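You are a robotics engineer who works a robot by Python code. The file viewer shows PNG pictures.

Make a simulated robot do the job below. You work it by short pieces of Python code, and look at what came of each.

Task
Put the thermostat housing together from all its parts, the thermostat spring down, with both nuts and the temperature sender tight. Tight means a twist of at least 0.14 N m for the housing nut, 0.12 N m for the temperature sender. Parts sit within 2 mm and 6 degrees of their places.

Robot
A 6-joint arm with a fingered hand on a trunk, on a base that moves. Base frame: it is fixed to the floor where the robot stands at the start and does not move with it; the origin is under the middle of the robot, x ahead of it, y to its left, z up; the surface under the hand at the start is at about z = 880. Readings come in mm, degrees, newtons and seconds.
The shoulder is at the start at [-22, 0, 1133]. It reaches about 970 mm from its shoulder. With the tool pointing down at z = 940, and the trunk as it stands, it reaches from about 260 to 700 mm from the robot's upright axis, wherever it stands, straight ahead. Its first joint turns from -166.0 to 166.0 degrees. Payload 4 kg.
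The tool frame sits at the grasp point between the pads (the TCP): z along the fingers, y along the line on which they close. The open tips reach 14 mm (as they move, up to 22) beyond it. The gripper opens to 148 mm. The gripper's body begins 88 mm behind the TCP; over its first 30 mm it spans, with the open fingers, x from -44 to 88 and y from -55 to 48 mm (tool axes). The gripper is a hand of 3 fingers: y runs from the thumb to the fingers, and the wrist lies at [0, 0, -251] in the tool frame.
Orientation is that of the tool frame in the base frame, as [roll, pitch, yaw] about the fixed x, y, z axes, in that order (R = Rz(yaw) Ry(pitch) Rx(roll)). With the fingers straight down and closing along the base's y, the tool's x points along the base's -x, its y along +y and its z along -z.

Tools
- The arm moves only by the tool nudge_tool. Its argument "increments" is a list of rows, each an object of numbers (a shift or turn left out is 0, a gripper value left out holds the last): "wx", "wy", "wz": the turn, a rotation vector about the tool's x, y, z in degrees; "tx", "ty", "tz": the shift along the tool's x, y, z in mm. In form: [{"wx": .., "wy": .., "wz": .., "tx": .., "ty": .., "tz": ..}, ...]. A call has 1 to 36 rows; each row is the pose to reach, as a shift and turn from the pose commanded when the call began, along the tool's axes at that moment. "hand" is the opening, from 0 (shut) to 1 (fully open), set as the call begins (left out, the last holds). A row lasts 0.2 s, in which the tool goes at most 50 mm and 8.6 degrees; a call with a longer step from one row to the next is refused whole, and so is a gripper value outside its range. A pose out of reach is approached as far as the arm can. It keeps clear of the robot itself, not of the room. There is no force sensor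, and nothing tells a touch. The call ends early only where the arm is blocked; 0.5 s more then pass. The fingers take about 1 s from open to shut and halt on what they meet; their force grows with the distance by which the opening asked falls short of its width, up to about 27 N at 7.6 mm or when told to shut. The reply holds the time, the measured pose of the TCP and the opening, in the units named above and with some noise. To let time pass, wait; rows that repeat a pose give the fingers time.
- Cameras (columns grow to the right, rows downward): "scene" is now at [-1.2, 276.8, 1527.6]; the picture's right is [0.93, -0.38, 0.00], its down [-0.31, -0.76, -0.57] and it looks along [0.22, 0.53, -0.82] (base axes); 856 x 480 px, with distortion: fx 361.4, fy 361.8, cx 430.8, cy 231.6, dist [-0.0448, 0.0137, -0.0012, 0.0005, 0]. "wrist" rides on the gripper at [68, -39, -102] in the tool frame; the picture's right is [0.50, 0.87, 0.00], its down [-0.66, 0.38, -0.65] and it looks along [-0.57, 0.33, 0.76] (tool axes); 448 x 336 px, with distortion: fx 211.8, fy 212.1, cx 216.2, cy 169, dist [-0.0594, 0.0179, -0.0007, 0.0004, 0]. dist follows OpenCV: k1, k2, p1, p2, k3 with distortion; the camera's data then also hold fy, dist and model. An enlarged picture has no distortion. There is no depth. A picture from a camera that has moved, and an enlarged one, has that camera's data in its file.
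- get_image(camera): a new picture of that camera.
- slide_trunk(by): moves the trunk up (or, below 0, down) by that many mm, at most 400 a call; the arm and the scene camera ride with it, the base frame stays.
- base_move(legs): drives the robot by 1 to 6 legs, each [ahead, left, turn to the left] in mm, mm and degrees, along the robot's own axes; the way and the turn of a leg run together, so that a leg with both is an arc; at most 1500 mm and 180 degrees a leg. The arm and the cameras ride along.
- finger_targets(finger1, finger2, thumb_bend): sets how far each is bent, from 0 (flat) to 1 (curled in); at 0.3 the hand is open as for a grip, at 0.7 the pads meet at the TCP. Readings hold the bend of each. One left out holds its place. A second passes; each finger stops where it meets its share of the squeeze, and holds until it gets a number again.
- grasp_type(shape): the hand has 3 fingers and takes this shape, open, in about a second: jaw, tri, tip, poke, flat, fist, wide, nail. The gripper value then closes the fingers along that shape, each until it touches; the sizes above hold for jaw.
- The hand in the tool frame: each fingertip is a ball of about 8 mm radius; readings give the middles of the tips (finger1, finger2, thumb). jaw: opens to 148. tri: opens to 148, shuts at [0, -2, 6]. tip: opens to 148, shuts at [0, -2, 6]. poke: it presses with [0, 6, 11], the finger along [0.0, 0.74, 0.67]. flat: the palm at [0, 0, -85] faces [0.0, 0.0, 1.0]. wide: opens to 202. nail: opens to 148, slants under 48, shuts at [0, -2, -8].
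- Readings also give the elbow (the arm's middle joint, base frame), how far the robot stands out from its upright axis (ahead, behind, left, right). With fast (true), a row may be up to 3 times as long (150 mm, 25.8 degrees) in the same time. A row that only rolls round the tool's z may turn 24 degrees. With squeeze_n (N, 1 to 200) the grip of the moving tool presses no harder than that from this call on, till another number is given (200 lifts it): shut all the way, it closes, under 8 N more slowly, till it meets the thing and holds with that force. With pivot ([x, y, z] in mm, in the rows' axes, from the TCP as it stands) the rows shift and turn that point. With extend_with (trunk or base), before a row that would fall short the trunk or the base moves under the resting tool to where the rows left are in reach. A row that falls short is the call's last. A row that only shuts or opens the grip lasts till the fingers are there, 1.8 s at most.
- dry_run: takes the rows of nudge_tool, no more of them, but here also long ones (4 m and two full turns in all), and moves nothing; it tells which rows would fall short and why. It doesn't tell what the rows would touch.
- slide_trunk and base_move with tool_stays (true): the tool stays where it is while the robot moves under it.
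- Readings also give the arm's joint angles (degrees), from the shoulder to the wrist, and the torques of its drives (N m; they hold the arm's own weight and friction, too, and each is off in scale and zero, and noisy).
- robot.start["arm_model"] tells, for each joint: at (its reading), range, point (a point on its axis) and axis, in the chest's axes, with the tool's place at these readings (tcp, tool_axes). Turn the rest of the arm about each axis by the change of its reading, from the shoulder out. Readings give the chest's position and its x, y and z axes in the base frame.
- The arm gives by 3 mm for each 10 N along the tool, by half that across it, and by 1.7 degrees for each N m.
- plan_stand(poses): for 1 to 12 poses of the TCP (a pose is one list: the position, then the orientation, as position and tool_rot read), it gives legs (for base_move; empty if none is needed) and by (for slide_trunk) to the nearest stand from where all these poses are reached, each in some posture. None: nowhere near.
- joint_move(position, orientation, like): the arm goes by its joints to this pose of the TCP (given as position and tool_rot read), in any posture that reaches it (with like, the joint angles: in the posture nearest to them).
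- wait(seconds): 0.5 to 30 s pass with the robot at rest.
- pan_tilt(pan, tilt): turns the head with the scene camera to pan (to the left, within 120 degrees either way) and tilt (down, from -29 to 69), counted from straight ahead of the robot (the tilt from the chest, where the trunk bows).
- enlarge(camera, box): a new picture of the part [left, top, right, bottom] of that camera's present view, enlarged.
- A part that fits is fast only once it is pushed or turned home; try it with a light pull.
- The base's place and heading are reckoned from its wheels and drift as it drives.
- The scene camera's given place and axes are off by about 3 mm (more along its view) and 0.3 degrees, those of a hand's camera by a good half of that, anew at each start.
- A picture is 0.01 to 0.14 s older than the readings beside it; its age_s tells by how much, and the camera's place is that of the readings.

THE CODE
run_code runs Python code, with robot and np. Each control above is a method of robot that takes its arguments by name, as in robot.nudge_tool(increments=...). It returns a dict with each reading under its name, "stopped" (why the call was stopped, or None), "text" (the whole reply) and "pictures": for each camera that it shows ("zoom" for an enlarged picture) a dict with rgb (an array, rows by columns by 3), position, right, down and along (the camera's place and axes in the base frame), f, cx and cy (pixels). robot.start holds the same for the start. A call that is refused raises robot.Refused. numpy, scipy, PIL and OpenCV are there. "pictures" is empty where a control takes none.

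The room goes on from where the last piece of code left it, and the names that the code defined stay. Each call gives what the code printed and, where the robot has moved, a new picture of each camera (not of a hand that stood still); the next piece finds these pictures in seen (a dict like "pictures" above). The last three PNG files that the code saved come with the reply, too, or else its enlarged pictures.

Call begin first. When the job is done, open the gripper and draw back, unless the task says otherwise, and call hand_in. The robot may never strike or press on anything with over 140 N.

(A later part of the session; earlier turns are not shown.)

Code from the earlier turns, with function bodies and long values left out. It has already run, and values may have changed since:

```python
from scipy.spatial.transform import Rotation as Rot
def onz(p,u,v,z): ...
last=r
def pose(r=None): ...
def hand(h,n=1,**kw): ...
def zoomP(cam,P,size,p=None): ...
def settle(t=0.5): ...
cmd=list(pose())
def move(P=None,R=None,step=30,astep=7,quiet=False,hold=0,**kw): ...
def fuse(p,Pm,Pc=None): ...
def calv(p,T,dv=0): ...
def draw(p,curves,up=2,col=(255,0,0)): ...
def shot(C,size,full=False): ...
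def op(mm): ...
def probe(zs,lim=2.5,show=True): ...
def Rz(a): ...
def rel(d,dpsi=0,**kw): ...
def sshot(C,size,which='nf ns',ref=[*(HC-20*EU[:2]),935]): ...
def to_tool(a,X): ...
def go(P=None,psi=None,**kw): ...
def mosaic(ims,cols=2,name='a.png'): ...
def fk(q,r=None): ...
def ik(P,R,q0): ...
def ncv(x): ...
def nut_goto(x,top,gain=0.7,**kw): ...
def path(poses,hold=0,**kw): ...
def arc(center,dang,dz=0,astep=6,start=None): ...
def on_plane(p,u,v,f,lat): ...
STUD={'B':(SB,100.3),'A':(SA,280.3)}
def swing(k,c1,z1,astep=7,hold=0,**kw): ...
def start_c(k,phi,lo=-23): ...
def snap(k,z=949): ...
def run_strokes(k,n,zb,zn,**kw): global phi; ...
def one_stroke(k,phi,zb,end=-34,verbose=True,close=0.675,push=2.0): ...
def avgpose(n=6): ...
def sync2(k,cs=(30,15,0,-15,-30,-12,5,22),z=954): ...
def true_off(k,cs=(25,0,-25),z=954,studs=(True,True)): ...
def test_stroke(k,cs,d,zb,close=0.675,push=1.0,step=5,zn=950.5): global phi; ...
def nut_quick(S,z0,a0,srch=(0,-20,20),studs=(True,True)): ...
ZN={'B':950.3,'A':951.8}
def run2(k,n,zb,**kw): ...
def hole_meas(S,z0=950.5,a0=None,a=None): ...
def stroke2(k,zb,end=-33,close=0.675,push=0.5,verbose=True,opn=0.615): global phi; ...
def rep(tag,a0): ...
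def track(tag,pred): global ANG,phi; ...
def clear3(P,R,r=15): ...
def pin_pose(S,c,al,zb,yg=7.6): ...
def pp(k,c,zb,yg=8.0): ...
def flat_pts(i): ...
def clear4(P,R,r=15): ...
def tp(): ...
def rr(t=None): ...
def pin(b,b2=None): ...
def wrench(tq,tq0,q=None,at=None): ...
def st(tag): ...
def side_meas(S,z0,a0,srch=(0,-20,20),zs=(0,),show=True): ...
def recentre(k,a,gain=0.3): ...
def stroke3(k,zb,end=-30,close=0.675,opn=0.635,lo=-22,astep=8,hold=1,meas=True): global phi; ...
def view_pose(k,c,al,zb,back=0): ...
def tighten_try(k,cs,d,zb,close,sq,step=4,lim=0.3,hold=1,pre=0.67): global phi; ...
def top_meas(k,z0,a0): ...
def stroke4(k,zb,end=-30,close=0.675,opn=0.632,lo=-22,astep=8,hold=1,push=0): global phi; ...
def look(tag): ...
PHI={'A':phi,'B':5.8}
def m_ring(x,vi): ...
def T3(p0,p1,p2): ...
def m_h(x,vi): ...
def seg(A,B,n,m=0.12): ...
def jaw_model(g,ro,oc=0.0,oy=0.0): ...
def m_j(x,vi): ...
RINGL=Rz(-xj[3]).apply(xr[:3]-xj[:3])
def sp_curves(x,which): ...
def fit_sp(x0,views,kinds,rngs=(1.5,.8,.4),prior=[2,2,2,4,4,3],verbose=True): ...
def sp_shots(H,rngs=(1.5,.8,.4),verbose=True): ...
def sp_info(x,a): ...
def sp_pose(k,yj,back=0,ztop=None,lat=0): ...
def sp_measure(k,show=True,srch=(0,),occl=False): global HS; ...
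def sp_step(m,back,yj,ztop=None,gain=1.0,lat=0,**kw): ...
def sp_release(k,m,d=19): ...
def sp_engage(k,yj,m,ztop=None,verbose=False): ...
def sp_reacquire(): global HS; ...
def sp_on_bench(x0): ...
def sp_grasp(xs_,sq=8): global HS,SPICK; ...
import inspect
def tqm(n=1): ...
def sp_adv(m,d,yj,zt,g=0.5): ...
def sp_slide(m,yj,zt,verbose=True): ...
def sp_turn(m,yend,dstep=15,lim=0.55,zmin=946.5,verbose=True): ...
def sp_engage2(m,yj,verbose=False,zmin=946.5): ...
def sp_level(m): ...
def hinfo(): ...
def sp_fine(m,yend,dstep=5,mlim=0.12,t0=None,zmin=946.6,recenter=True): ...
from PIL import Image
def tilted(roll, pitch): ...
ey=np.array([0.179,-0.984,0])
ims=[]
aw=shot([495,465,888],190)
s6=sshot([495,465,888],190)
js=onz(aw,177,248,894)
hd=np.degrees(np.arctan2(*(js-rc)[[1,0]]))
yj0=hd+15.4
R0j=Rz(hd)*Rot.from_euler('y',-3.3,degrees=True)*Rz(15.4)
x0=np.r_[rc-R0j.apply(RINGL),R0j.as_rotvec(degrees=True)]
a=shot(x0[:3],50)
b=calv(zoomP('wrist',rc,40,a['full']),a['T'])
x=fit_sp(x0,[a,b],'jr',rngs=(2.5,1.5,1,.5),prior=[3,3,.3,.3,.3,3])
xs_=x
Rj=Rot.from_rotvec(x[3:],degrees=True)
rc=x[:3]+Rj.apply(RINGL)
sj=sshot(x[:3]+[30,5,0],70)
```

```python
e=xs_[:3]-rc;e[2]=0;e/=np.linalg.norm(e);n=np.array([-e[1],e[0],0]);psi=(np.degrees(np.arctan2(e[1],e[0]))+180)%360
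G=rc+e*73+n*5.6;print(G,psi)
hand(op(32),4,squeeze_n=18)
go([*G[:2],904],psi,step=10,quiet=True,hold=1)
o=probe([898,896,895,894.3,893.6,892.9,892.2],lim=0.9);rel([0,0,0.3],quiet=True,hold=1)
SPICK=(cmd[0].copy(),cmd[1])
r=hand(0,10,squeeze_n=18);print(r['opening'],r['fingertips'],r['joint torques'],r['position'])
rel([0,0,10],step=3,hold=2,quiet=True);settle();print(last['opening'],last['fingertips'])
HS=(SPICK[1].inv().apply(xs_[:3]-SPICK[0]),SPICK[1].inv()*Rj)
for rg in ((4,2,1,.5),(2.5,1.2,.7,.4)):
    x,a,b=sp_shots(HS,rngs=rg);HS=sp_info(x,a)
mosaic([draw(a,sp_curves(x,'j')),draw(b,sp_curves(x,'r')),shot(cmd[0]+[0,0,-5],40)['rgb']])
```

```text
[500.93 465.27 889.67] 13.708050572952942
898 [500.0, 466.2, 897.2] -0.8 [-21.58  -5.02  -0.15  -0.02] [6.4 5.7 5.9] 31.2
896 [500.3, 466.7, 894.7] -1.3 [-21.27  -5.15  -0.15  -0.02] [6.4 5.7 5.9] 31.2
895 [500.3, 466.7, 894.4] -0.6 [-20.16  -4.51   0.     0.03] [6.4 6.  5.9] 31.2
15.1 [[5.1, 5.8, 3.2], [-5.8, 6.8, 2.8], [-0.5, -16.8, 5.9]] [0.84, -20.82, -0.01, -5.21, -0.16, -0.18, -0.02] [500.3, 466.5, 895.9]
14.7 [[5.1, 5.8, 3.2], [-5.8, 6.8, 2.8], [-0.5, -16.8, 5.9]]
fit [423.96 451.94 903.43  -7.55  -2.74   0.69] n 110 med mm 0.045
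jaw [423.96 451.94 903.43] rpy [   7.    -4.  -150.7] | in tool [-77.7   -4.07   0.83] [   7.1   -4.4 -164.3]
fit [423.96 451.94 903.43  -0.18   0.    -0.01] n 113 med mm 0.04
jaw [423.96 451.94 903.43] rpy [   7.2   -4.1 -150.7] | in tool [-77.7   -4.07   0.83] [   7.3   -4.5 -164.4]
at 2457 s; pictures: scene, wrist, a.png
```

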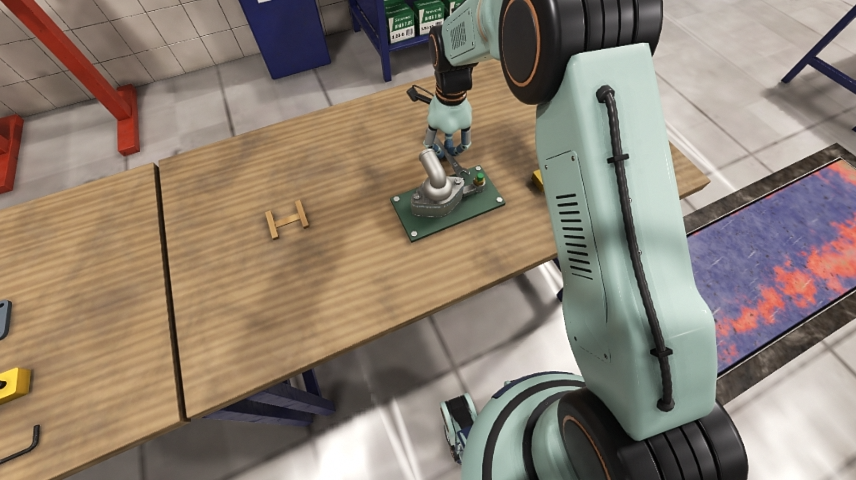

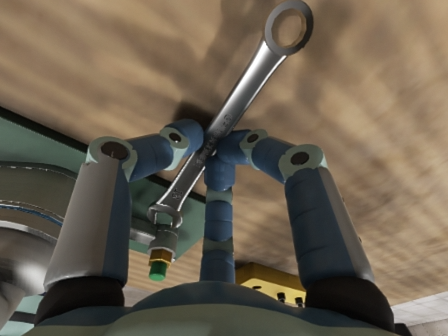

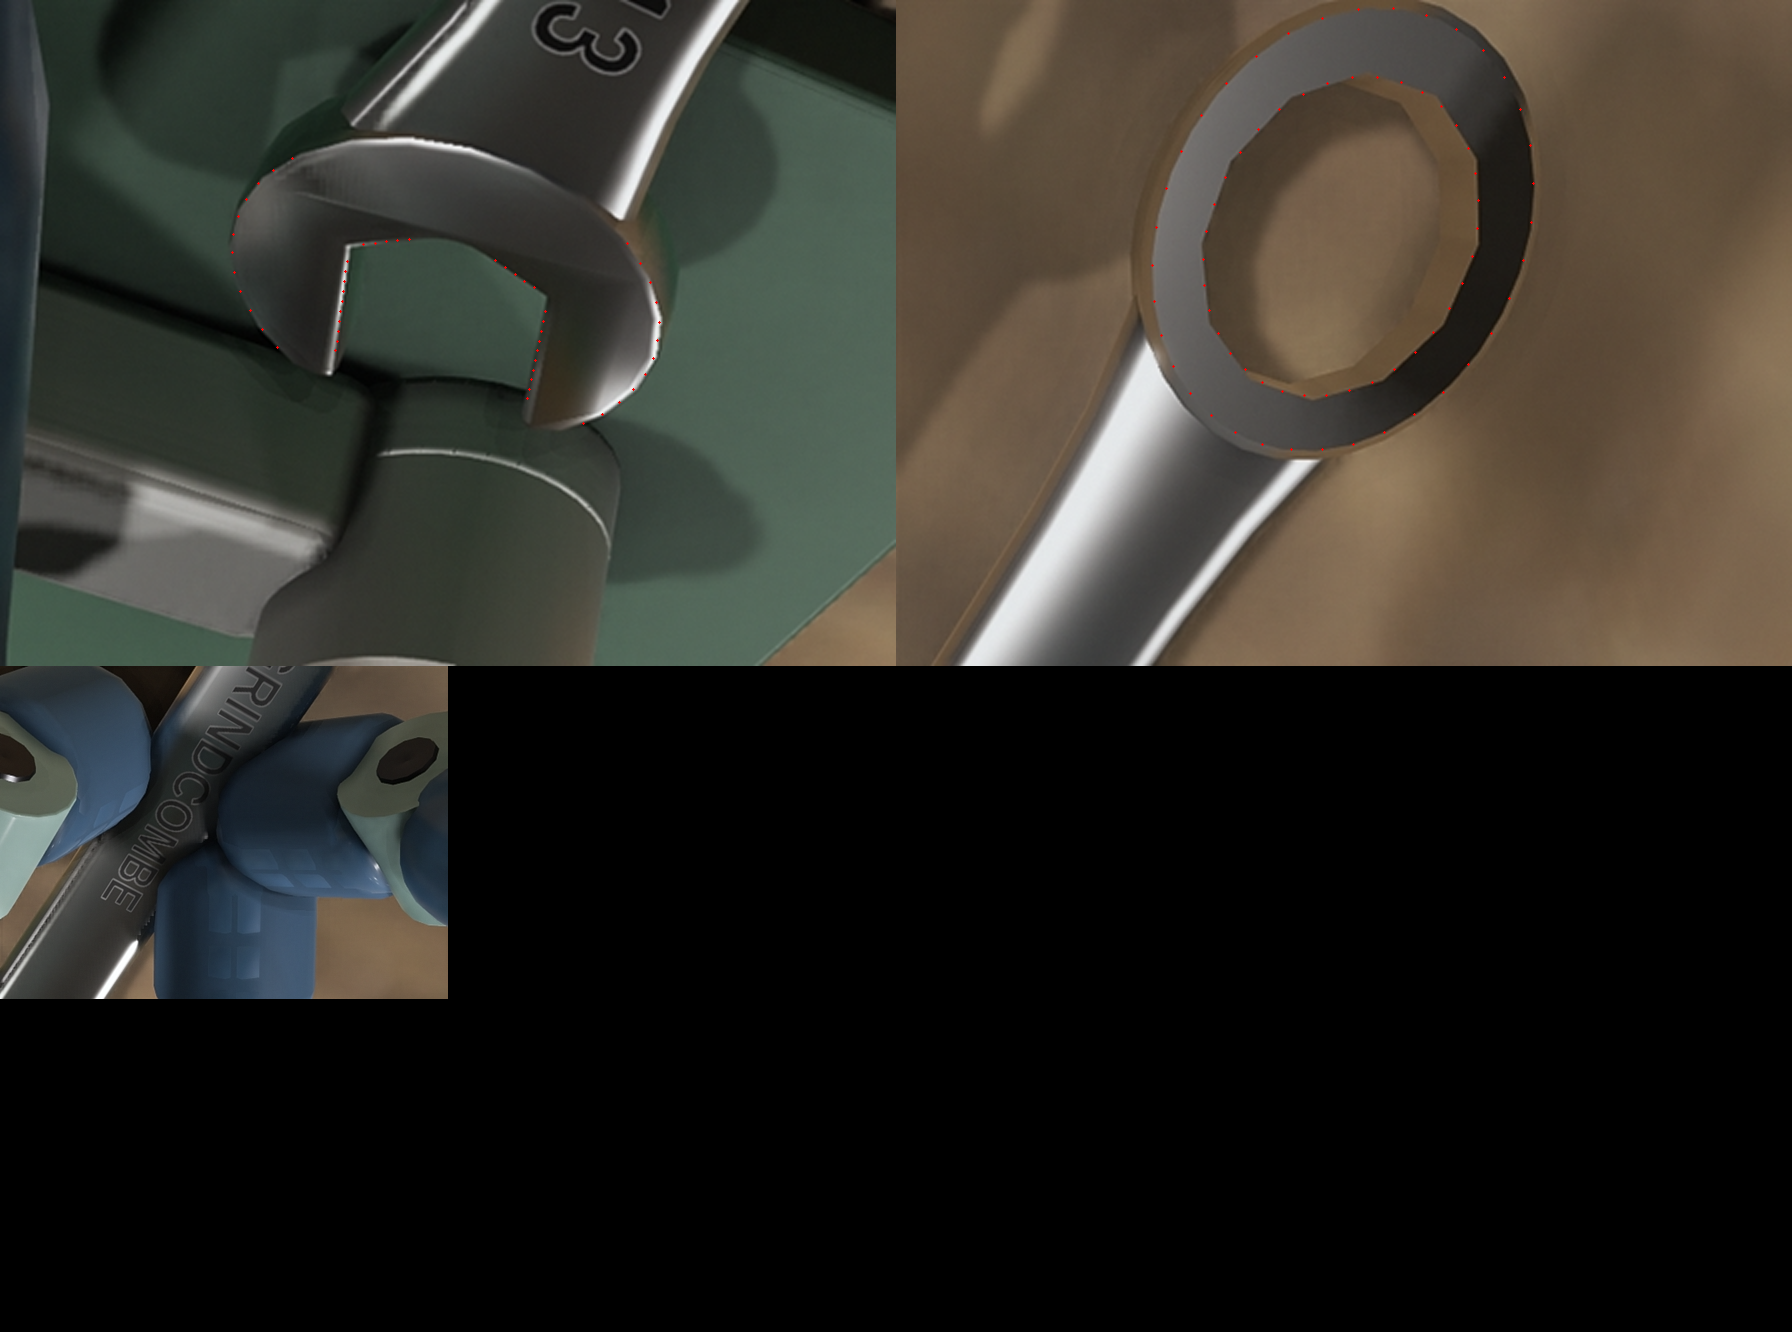

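```python
rel([10,0,25],step=8,quiet=True);go([525,430,1050],13.7,step=25,quiet=True)
go(None,110,quiet=True);go(None,200,quiet=True)
k='A';S=STUD[k][0];ZN[k]=946.95;PHI[k]=42.7
P,R=sp_pose('A',62,45);move([P[0]+60,P[1]-10,1050],None,step=25,quiet=True);move([P[0],P[1],1040],R,step=25,hold=1);settle()
x,a,b=sp_shots(HS,rngs=(2.5,1.2,.7,.4));HS=sp_info(x,a);hinfo()
assert last['opening']>12
P,R=sp_pose('A',62,45);move(P+[0,0,15],R,step=15,quiet=True);move(P,R,step=5,quiet=True)
P,R=sp_pose('A',66,24,ztop=946.9);move(P,R,step=5,hold=2);settle()
m=sp_measure('A',srch=(0,-10,10));print(last['joint angles'])
mosaic([m['im']])
```

```text
t 2469.6 pos [299.5, 387.2, 1038.2] rot [-171.8, -2.3, -133.9] err [-0.89 -0.69 -1.8 ] [ 0.05 -0.03  0.2 ] open 14.6 stop None []
fit [ 356.38  440.33 1033.81   -0.81    1.08   -0.1 ] n 117 med mm 0.039
jaw [ 356.38  440.33 1033.81] rpy [ 0.6  1.2 62.1] | in tool [-77.87  -4.02   2.65] [   7.8   -3.3 -164.3]
hold [-77.9  -4.    2.6] [   7.8   -3.3 -164.3] [[5.1, 5.8, 3.2], [-5.8, 6.8, 2.8], [-0.5, -16.8, 5.9]] 14.6 2470.1
t 2474.0 pos [315.3, 401.4, 948.7] rot [-171.6, -0.8, -129.8] err [-0.08 -0.34 -1.63] [ 0.19 -0.13  0.21] open 14.6 stop None []
jaw along,lat,z [-23.95   0.26 946.47] rpy [ 0.1 -0.1 66.2] | nut 43.5 946.97 mis -7.3 sc 24 42 dv [0.46 0.77 0.26] hold [-77.9  -4.1   2.9]
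[4.7, 14.2, 0.0, 126.2, -10.9, 26.5, -134.9]
at 2475 s; pictures: scene, wrist, a.png
```

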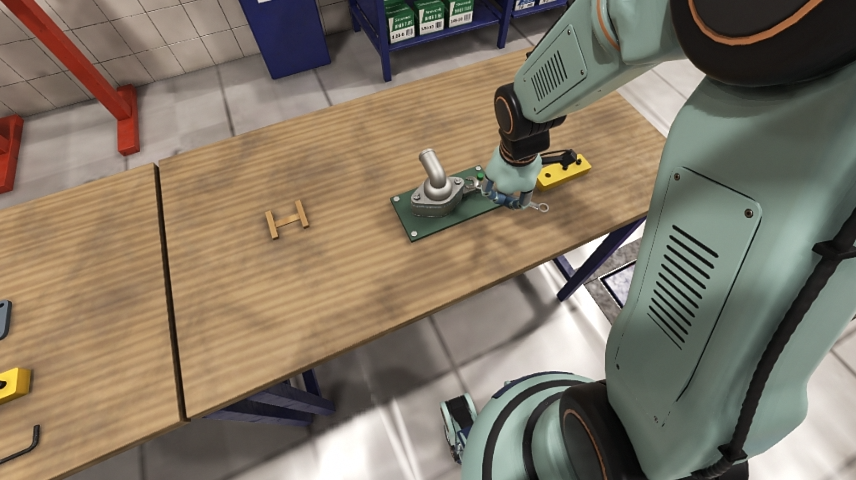

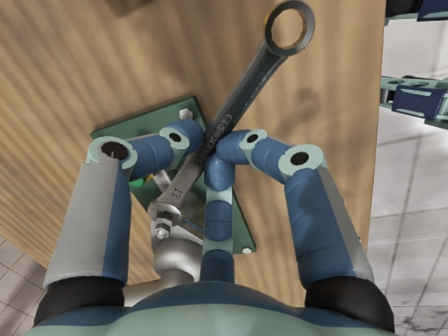

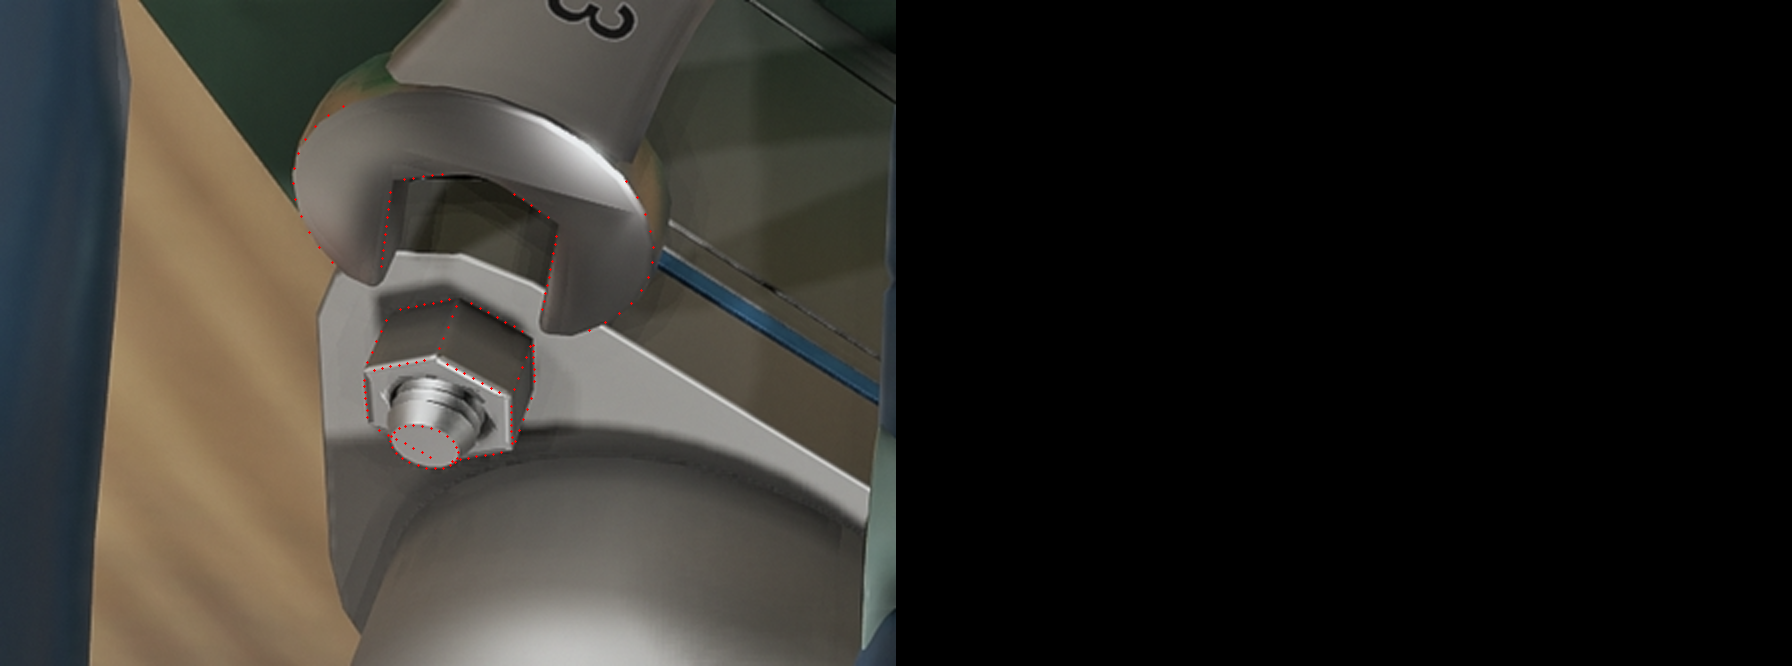

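```python
def gripok(o0): assert abs(last['opening']-o0)<2.0,('grip changed',last['opening'])
def sp_slide(m,yj,zt,verbose=True):
    t0=np.array(last['joint torques']);h0=HS[0].copy();o0=last['opening']
    for it in range(36):
        al=m['rl'][0]
        if al>-1.7: return m,True
        d=0.9 if al<-9 else min(2.0,-1.0-al)
        if -13.8<al<-11.5 and abs(m['rl'][1])>0.3: d=0
        sp_adv(m,d,yj,zt);dt=np.array(last['joint torques'])-t0;gripok(o0);m=sp_measure(k,show=False)
        if verbose: print(m['rl'].round(2),'nut',round(m['ang'],1),'rpy',m['e'].round(1),'dt',dt[[4,5,6]].round(2),'hold',(HS[0]-h0).round(1),m['sc'][0].round(),m['sc'][1],last['opening'])
        if np.hypot(dt[4],dt[5])>(0.3 if m['rl'][0]<-9 else 0.5):
            print('catch: back off');rel(Rz(yj).apply([-3.5,0,0]),quiet=True,hold=2);m=sp_measure(k,show=True,srch=(0,-8,8));return m,False
    return m,False
def sp_align(m,yj,zt):
    S=STUD[k][0];dang=(yj-m['e'][2]+180)%360-180;o0=last['opening']
    path(arc(S,dang,astep=7),hold=2)
    m=sp_measure(k,show=True,srch=(0,-12,12));PHI[k]=m['ang']
    assert m['sc'][0]>=9 and m['sc'][1]>=22 and m['rl'][0]<-15,('poor view',m['sc'],m['rl'])
    yj=yj+((m['ang']+30-yj+30)%60-30)
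    sp_step(m,17.5,yj,zt,step=3,hold=2);m=sp_measure(k);gripok(o0)
    for i in range(4):
        if m['rl'][0]>-14.8: break
        sp_adv(m,min(1.5,-14.2-m['rl'][0]),yj,zt,g=0.6);m=sp_measure(k)
    return m,yj
m,yj=sp_align(m,73.3,947.4);print(yj)
m,ok=sp_slide(m,yj,947.3);print(ok)
mosaic([m['im']])
```

```text
jaw along,lat,z [-24.57   0.18 945.61] rpy [ 0.5  0.2 73. ] | nut 43.2 947.0 mis -0.2 sc 24 42 dv [0.06 0.51 0.15] hold [-77.9  -4.1   3. ]
jaw along,lat,z [-17.18   0.3  947.66] rpy [ 0.5  0.1 73.4] | nut 42.9 946.74 mis 0.5 sc 24 34 dv [-0.12 -0.45 -0.14] hold [-77.9  -4.    3.1]
jaw along,lat,z [-15.4    0.39 948.21] rpy [ 0.3  0.1 73.3] | nut 43.1 946.68 mis 0.2 sc 23 35 dv [-0.09  0.03  0.  ] hold [-77.9  -4.    3. ]
jaw along,lat,z [-13.73   0.25 947.36] rpy [ 0.4  0.1 73.5] | nut 43.4 946.59 mis 0.1 sc 23 34 dv [0.79 0.54 0.2 ] hold [-77.9  -4.    3.1]
73.16248123819813
[-12.88   0.09 947.27] nut 43.1 rpy [ 0.4  0.1 73.2] dt [0.01 0.01 0.01] hold [-0.  -0.1 -0. ] 23.0 30 14.6
[-12.3    0.11 947.25] nut 42.9 rpy [ 0.3  0.2 73.3] dt [-0.02  0.03 -0.01] hold [-0.  -0.1  0.1] 23.0 30 14.6
[-11.77   0.16 947.29] nut 43.1 rpy [ 0.2  0.3 73.4] dt [-0.02  0.    0.  ] hold [-0.  -0.1  0.2] 24.0 22 14.6
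[-10.55   0.05 946.98] nut 43.2 rpy [ 0.6  0.4 73.3] dt [-0.08  0.06  0.05] hold [-0.  -0.1  0.4] 23.0 27 14.6
[ -9.87   0.05 947.27] nut 44.9 rpy [ 0.7  0.3 73.3] dt [-0.01  0.01  0.01] hold [-0.  -0.1  0.3] 23.0 21 14.6
[ -8.96   0.13 947.26] nut 44.1 rpy [ 0.6  0.3 73.3] dt [ 0.    0.   -0.02] hold [-0.  -0.1  0.3] 23.0 26 14.6
[ -7.07  -0.12 947.24] nut 43.1 rpy [ 0.3  0.4 73.7] dt [ 0.05 -0.1  -0.01] hold [-0.   0.5  0.3] 23.0 30 14.7
[ -4.41  -0.18 946.45] nut 43.0 rpy [ 0.4  0.4 73.6] dt [ 0.01 -0.04 -0.03] hold [-0.   0.4  0.4] 23.0 32 14.7
[ -2.68   0.16 947.14] nut 42.5 rpy [ 0.6  0.5 73.1] dt [ 0.04  0.04 -0.03] hold [-0.1 -0.3  0.6] 22.0 30 14.7
[ -1.94  -0.22 947.47] nut 43.4 rpy [ 1.   0.4 73.5] dt [ 0.01 -0.06 -0.03] hold [-0.   0.3  0.5] 22.0 25 14.7
[ -0.28   0.36 947.26] nut 42.6 rpy [ 1.4  0.1 73. ] dt [0.05 0.01 0.  ] hold [-0.  -0.1 -0. ] 22.0 35 14.7
True
at 2486 s; pictures: scene, wrist, a.png
```

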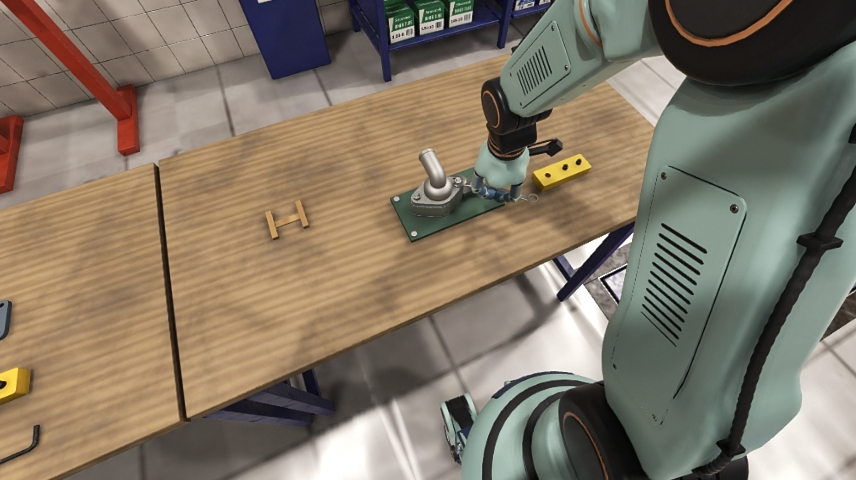

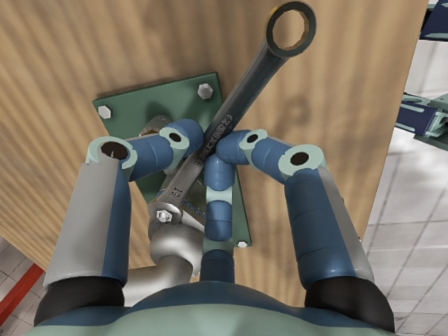

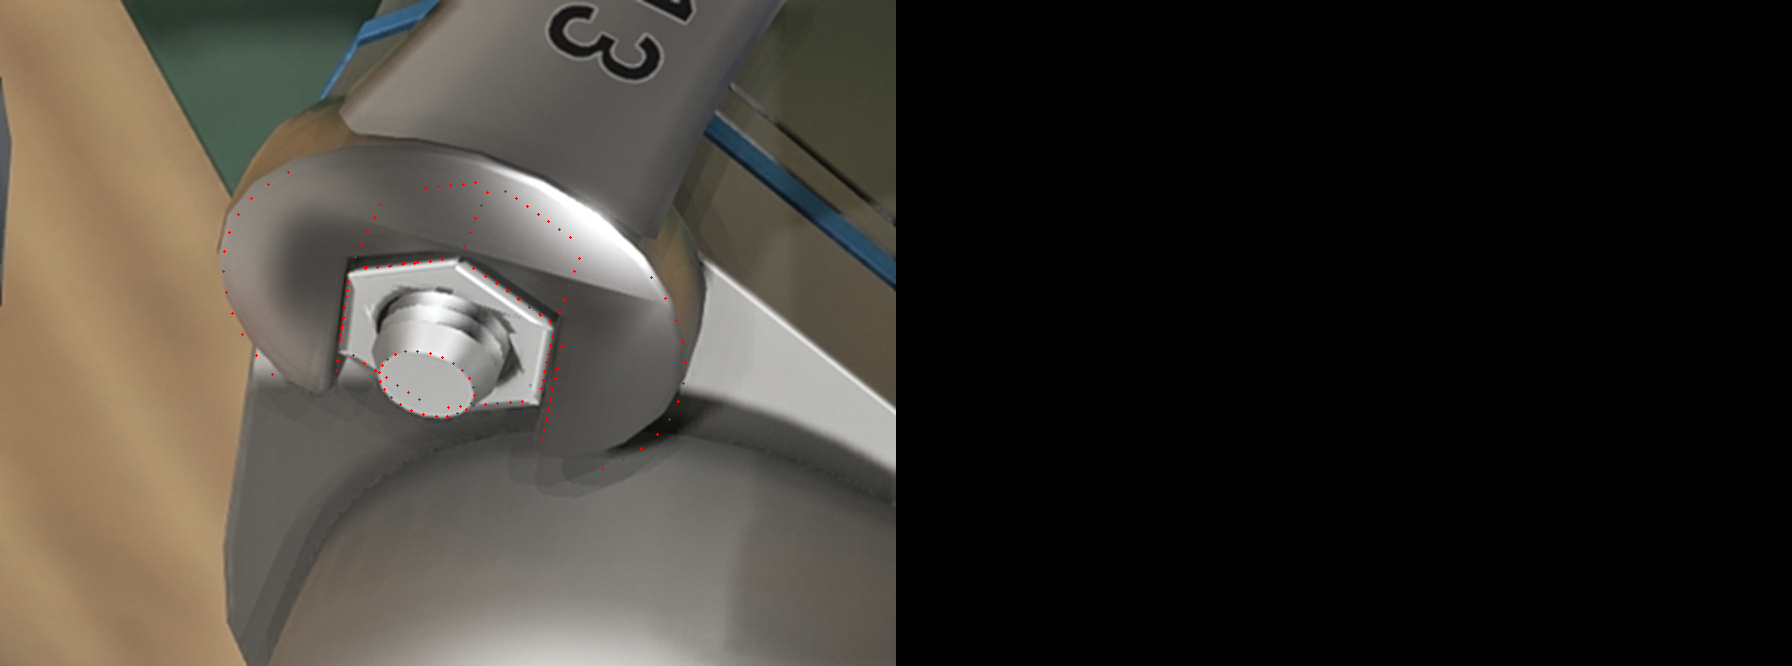

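```python
def sp_fine(m,yend,dstep=5,mlim=0.12,t0=None,zt=947.0,recenter=True,nmax=40):
    S=STUD[k][0];h0=HS[0].copy();y=m['e'][2];o0=last['opening']
    if t0 is None: t0=np.array(last['joint torques'])
    while (y-yend+180)%360-180>0.8 and nmax>0:
        nmax-=1;d=min(dstep,(y-yend+180)%360-180)
        c=Rz(y).apply([np.clip((-0.9-m['rl'][0])*0.35,-.4,.4),0,0])+[0,0,np.clip((zt-m['rl'][2])*0.25,-.25,.25)]
        path(arc(S,-d,astep=2.0,start=(cmd[0]+c*recenter,cmd[1])),hold=2);tq=np.array(last['joint torques']);dt=tq-t0;gripok(o0)
        W=wrench(tq,t0,at=[*S[:2],944]);F=Rz(-y).apply(W[:3])
        PHI[k]=(y-d*0.7-29)%60;m=sp_measure(k,show=False);y=m['e'][2]
        print(m['rl'].round(2),'rpy',m['e'].round(1),'nut',round(m['ang'],1),round(m['z'],2),'dt',dt[[4,5,6]].round(2),'F',F.round(1),'M',W[3].round(3),'hold',(HS[0]-h0).round(1),m['sc'][0].round(),m['sc'][1],last['opening'])
        if abs(W[3])>mlim or np.hypot(dt[4],dt[5])>mlim/0.08*0.26+0.3: print('load');return m,True,t0
    return m,False,t0
t0=tqm(3)
m,ld,t0=sp_fine(m,10,dstep=3.5,mlim=0.13,t0=t0)
mosaic([m['im']])
```

```text
[ -0.26  -0.06 947.43] rpy [ 1.5 -0.  69.6] nut 40.5 946.89 dt [ 0.09 -0.03 -0.03] F [ 0.7 -0.1 -0.7] M 0.001 hold [-0.1  0.   0. ] 23.0 19 14.9
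Traceback (most recent call last):
  File "code201", line 14, in <module>
    m,ld,t0=sp_fine(m,10,dstep=3.5,mlim=0.13,t0=t0)
            ~~~~~~~^^^^^^^^^^^^^^^^^^^^^^^^^^^^^^^^
  File "code201", line 7, in sp_fine
    path(arc(S,-d,astep=2.0,start=(cmd[0]+c*recenter,cmd[1])),hold=2);tq=np.array(last['joint torques']);dt=tq-t0;gripok(o0)
                                                                                                                  ~~~~~~^^^^
  File "code200", line 1, in gripok
    def gripok(o0): assert abs(last['opening']-o0)<2.0,('grip changed',last['opening'])
                           ^^^^^^^^^^^^^^^^^^^^^^^^^^^
AssertionError: ('grip changed', 12.1)
at 2488 s; pictures: scene, wrist, 4590_zoom.png, 4591_zoom.png, 4592_zoom.png
```

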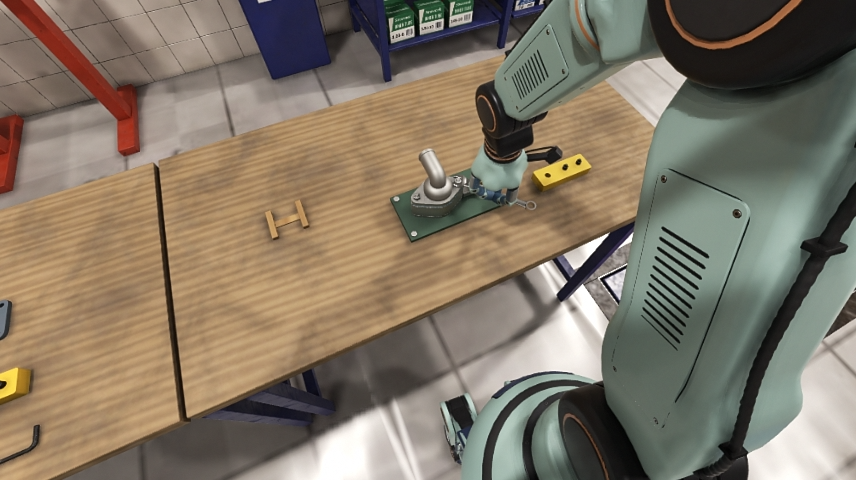

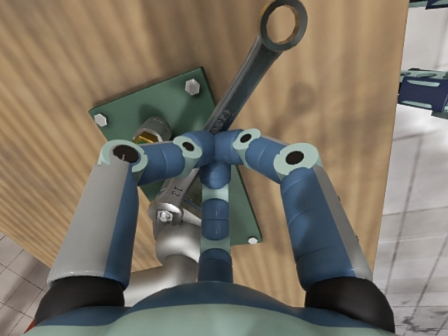

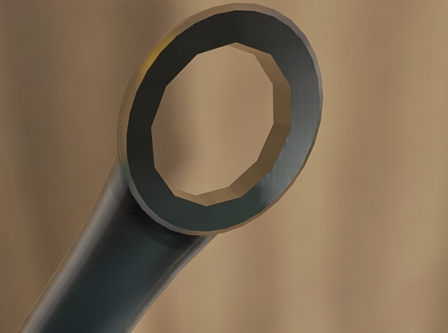

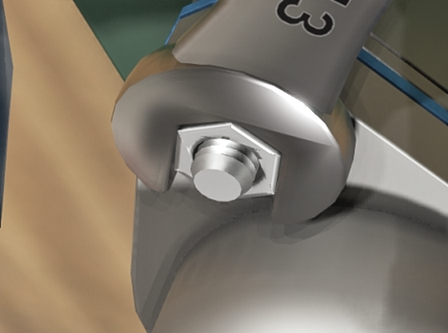

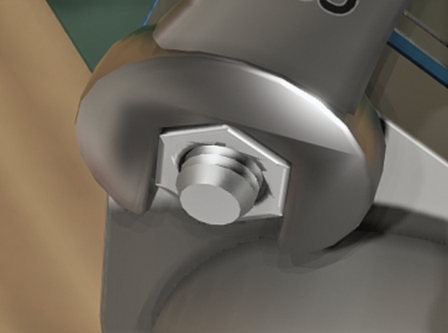

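```python
print(last['fingertips'],last['opening'],last['joint torques'],cmd[0],last['position'])
s7=sshot([340,420,935],150)
aj=shot([*S[:2],945],50);ar=shot(cmd[0]+cmd[1].apply([35,-5,15]),110)
Image.fromarray(s7['rgb']).save('z1.png');mosaic([aj['rgb'],ar['rgb']])
```

```text
[[3.9, 2.4, 0.8], [-3.5, 1.6, 0.8], [0.1, -6.1, 1.2]] 12.1 [0.55, -13.41, -0.05, -4.21, 0.02, -0.43, -0.05] [325.95 422.46 952.03] [324.8, 422.7, 951.1]
at 2488 s; pictures: z1.png, a.png
```

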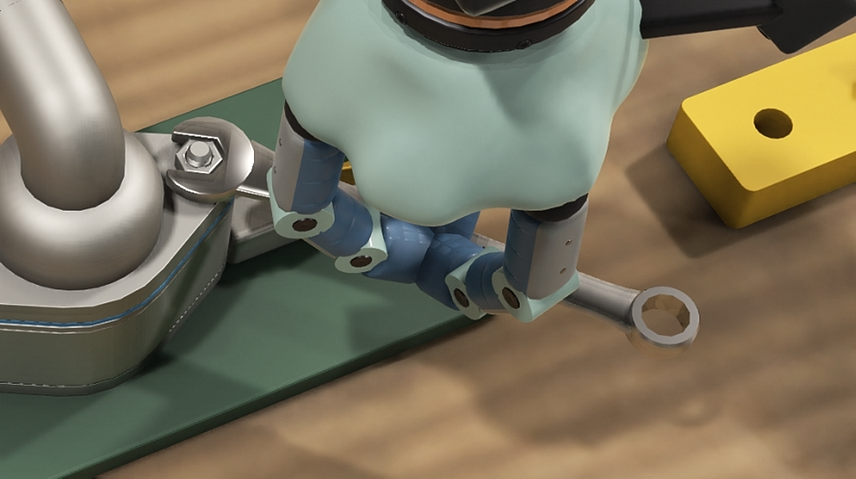

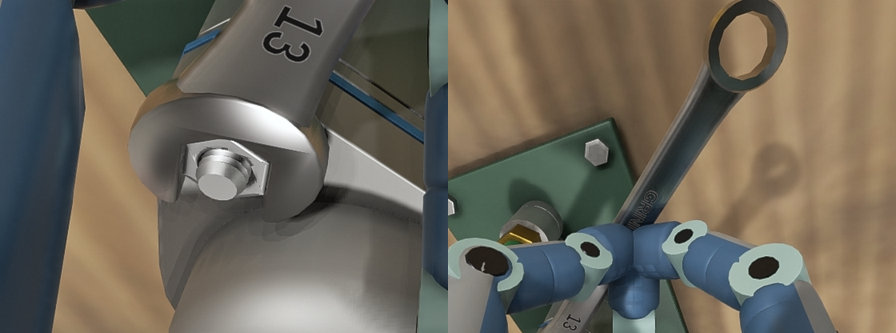

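```python
def sp_free(x0,rngs=(3,2,1,.5)):
    a=shot(x0[:3],44);rc=x0[:3]+Rot.from_rotvec(x0[3:],degrees=True).apply(RINGL);b=calv(zoomP('wrist',rc,44,a['full']),a['T'])
    x=fit_sp(x0,[a,b],'jr',rngs=rngs,prior=[1,1,1,4,4,3]);R_=Rot.from_rotvec(x[3:],degrees=True);print(x[:3].round(2),R_.as_euler('xyz',degrees=True).round(1),'ring',(x[:3]+R_.apply(RINGL)).round(1));return x,a,b
R0j=Rz(66)*Rot.from_euler('y',-6,degrees=True)
x0=np.r_[S[0]-0.5,S[1]-1,947.3,R0j.as_rotvec(degrees=True)]
x,a,b=sp_free(x0,(4,3,2,1,.5));x,a,b=sp_free(x,(2,1,.5))
mosaic([draw(a,sp_curves(x,'j')),draw(b,sp_curves(x,'r'))]);print(robot.get_image(camera='wrist').get('time_s'))
```

```text
fit [377.91 479.13 947.45  -5.24  -0.37   1.25] n 104 med mm 0.068
[377.91 479.13 947.45] [-2.4 -1.3 67.4] ring [285.1 360.6 946.4]
fit [377.93 479.15 947.41  -0.3   -0.03   0.  ] n 101 med mm 0.071
[377.93 479.15 947.41] [-2.6 -1.1 67.4] ring [285.2 360.6 946.9]
None
at 2488 s; pictures: a.png
```

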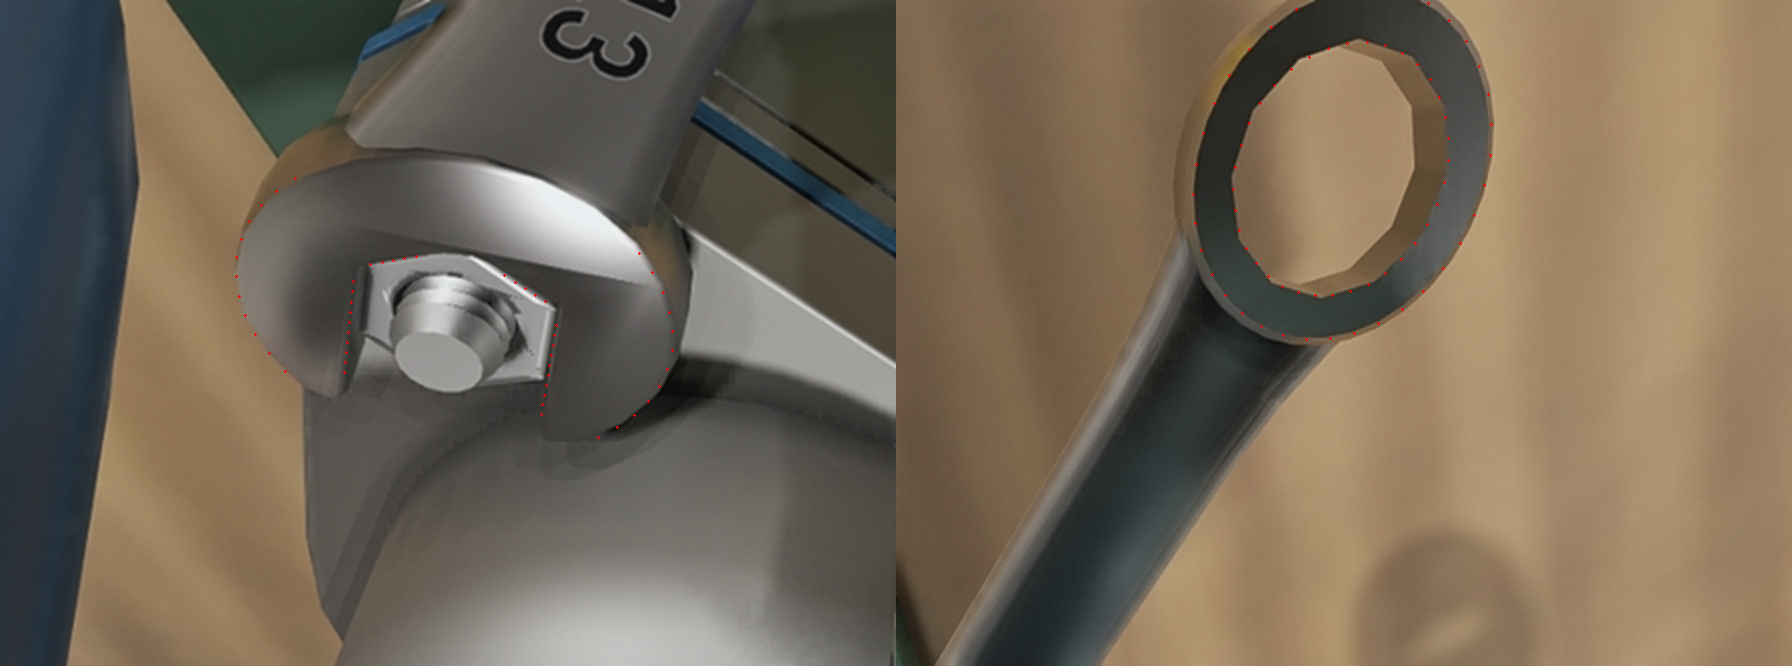

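```python
r=settle(0.5);print(r['fingertips'],r['opening'],r['bend'],r['joint torques'],t0.round(2),r['position'])
x,a,b=sp_free(x,(2,1,.5));R_=Rot.from_rotvec(x[3:],degrees=True)
for s_ in (70,77,84):
    for w_ in (-6,6):
        print(s_,w_,to_tool(a,x[:3]+R_.apply(Rz(-15.4).apply([-s_,w_,-1.5]))).round(1))
ar=shot(cmd[0]+cmd[1].apply([0,-3,7]),44);s7=sshot(cmd[0]-[0,0,7],60)
mosaic([ar['rgb'],s7['rgb']])
```

```text
[[3.9, 2.4, 0.8], [-3.5, 1.6, 0.8], [0.1, -6.1, 1.2]] 12.0 [0.73, 0.73, 0.67] [0.37, -13.29, -0.06, -4.06, -0.12, -0.22, -0.02] [  0.4  -13.71  -0.    -4.43  -0.09  -0.26  -0.04] [324.7, 422.7, 951.2]
fit [377.95 479.05 947.42   0.02   0.1   -0.06] n 103 med mm 0.08
[377.95 479.05 947.42] [-2.5 -1.1 67.4] ring [285.1 360.6 947.1]
70 -6 [ -8.  -11.4   8.5]
70 6 [-7.7  0.5  7.1]
77 -6 [ -1.  -11.5   8.8]
77 6 [-0.8  0.4  7.5]
84 -6 [  6.  -11.7   9.1]
84 6 [6.2 0.3 7.8]
at 2489 s; pictures: scene, wrist, a.png
```

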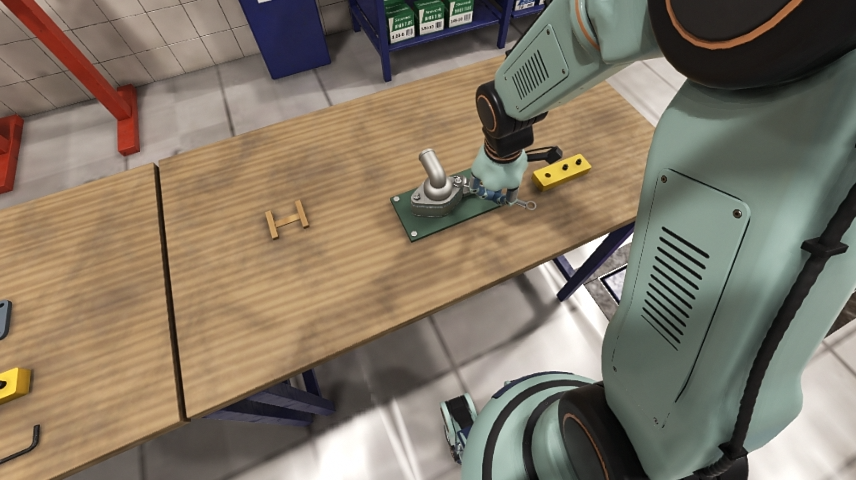

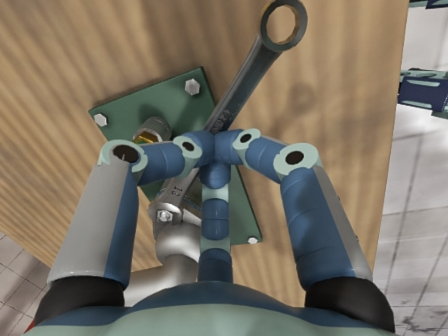

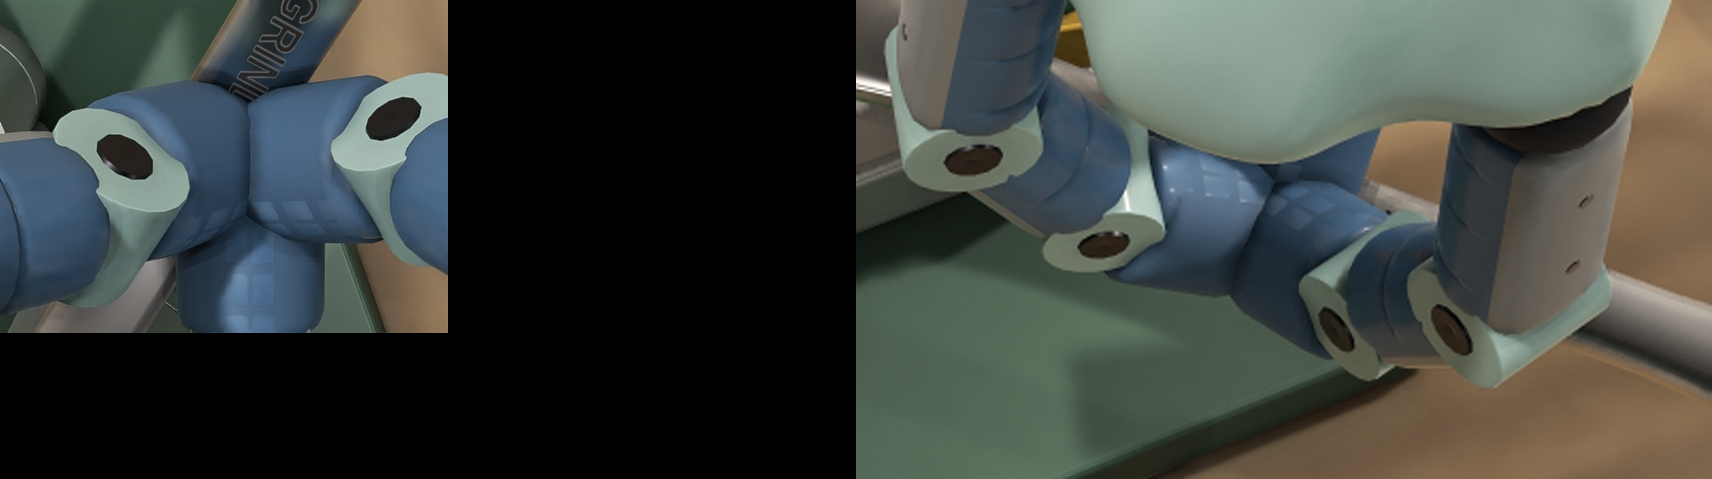

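```python
def sp_grip_pose(x,s_=73,ty=-5.0,tz=3.2,roll=2.0):
    R_=Rot.from_rotvec(x[3:],degrees=True);Rh=R_*Rz(-15.4);C=x[:3]+Rh.apply([-s_,0,-1.5])
    Rt=Rh*Rot.from_euler('x',-roll,degrees=True)*Rot.from_matrix(np.diag([-1.,1,-1]))
    return C-Rt.apply([0,ty,tz]),Rt
off=cmd[0]-a['T'][0];print('cmd minus seen',off)
rel([0,0,7],step=2.5,quiet=True,hold=1)
r=hand(op(32),5,squeeze_n=10);print(r['fingertips'],r['opening'])
x,a,b=sp_free(x,(2,1,.5))
P,R=sp_grip_pose(x);print(P,R.as_euler('xyz',degrees=True))
move(P+[0,0,9],R,step=4,astep=3,quiet=True,hold=1);move(P,R,step=3,hold=2)
x,a,b=sp_free(x,(2,1,.5));R_=Rot.from_rotvec(x[3:],degrees=True)
def edges_in_tool(x,a,s_=73):
    R_=Rot.from_rotvec(x[3:],degrees=True);return [to_tool(a,x[:3]+R_.apply(Rz(-15.4).apply([-s_,w_,-1.5]))).round(1) for w_ in (-6,6)]
print(edges_in_tool(x,a),last['fingertips'])
mosaic([draw(a,sp_curves(x,'j')),draw(b,sp_curves(x,'r'))])
```

```text
cmd minus seen [1.03 0.37 1.12]
[[20.3, 12.2, 6.3], [-20.6, 12.2, 6.3], [-0.3, -24.2, 6.0]] 32.0
fit [379.32 479.66 947.21   0.23   3.47   0.47] n 44 med mm 0.117
[379.32 479.66 947.21] [ 0.8  0.1 67.8] ring [287.6 360.5 952. ]
[330.76 424.93 949.15] [-178.78   -0.27 -127.6 ]
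t 2493.5 pos [328.8, 425.1, 947.2] rot [-178.7, -0.1, -127.8] err [-1.96  0.17 -1.95] [ 0.09 -0.17 -0.2 ] open 32.0 stop None []
fit [378.46 479.94 946.65  -2.71  -1.74   0.6 ] n 50 med mm 0.153
[378.46 479.94 946.65] [-1.8  1.9 68.4] ring [287.8 360.1 954.3]
[array([ -0.7, -11.7,   1.4]), array([-0.6,  0.3,  1.6])] [[20.3, 12.2, 6.3], [-20.6, 12.2, 6.3], [-0.3, -24.2, 6.0]]
at 2494 s; pictures: scene, wrist, a.png
```

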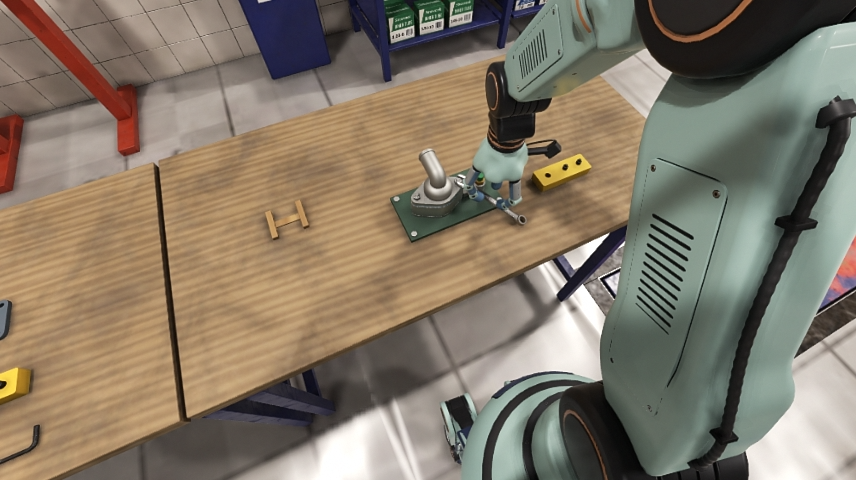

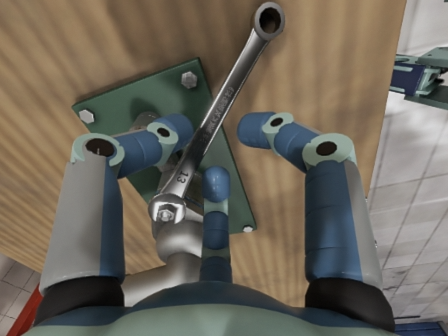

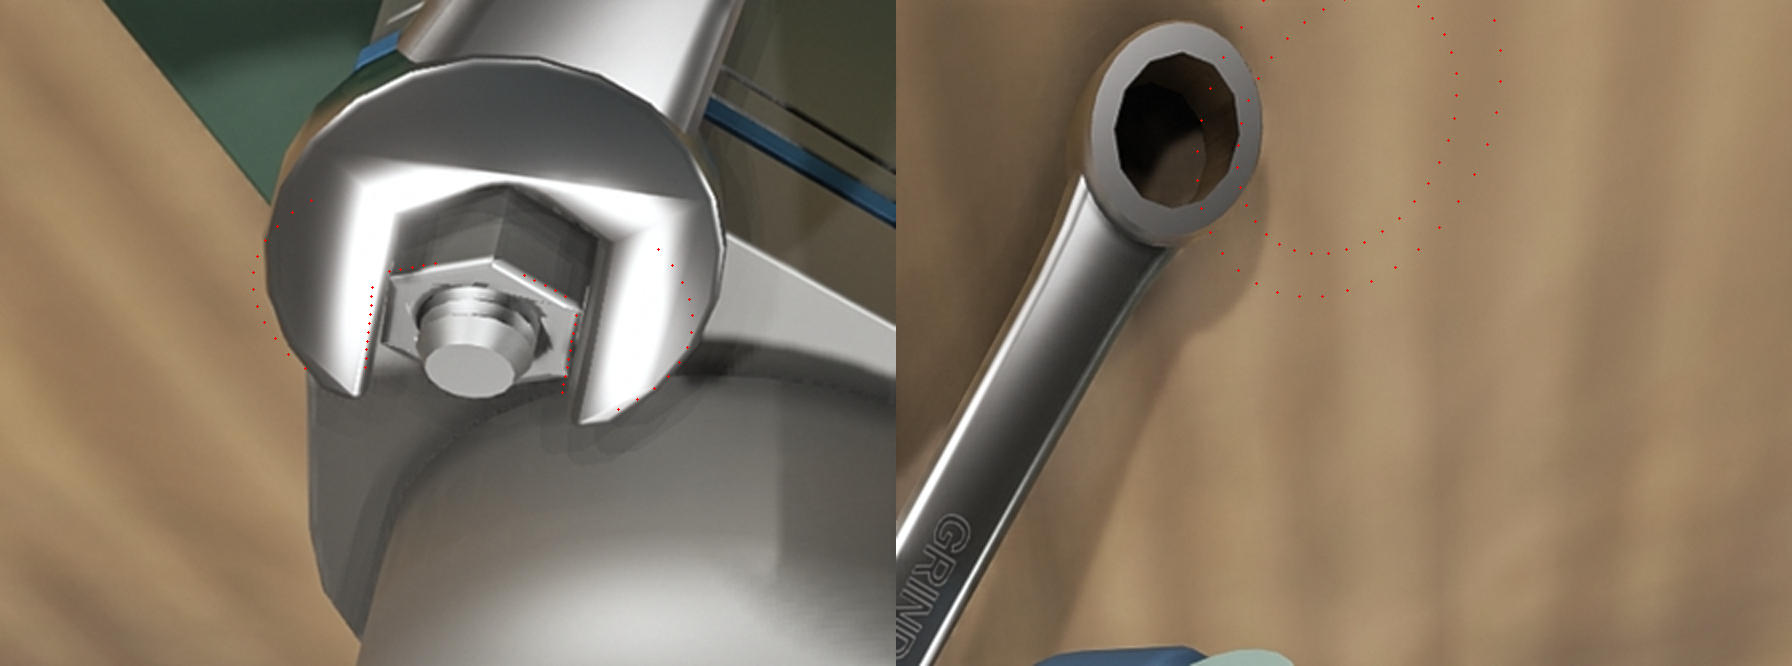

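```python
pw=seen['wrist'];Tt=fuse(pw,pose()[0],cmd[0]);pw=calv(pw,Tt)
rc=onz(pw,268,20,892);print(rc,np.linalg.norm(rc-[*S[:2],949]))
js=np.array([S[0]-1,S[1]-1.5,950.]);v=js-rc;hd=np.degrees(np.arctan2(v[1],v[0]));el=np.degrees(np.arcsin(v[2]/np.linalg.norm(v)));print(hd,el)
R0j=Rz(hd)*Rot.from_euler('y',-el-1.5,degrees=True)*Rz(15.4)
x0=np.r_[rc-R0j.apply(RINGL),R0j.as_rotvec(degrees=True)];print(x0[:3])
x,a,b=sp_free(x0,(4,3,2,1,.5));x,a,b=sp_free(x,(2,1,.5))
s7=sshot([335,425,920],140)
mosaic([draw(a,sp_curves(x,'j')),draw(b,sp_curves(x,'r')),draw(s7,sp_curves(x,'j')+sp_curves(x,'r'))])
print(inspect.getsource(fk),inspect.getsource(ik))
P,R=sp_grip_pose(x);print(P,R.as_euler('xyz',degrees=True),ik(P,R,last['joint angles']))
```

```text
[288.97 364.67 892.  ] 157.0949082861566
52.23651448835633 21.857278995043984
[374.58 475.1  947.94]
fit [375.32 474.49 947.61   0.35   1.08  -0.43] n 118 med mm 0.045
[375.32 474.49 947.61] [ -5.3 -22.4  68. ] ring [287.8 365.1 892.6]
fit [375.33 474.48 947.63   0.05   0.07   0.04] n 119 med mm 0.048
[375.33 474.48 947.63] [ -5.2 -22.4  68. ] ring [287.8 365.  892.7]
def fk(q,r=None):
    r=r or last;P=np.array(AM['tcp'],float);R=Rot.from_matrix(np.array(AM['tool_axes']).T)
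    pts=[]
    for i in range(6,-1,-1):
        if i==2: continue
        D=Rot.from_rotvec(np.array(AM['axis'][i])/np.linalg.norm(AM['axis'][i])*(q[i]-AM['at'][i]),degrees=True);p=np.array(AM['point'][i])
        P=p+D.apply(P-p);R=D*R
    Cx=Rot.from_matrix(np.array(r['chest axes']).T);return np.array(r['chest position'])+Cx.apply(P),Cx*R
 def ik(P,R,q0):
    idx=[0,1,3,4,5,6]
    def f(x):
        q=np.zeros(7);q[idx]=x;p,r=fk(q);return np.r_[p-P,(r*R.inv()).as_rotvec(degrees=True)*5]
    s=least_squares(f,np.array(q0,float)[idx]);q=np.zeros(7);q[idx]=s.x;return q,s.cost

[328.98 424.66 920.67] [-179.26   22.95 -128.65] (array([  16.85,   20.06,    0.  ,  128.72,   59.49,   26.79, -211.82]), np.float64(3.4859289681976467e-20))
at 2494 s; pictures: a.png
```

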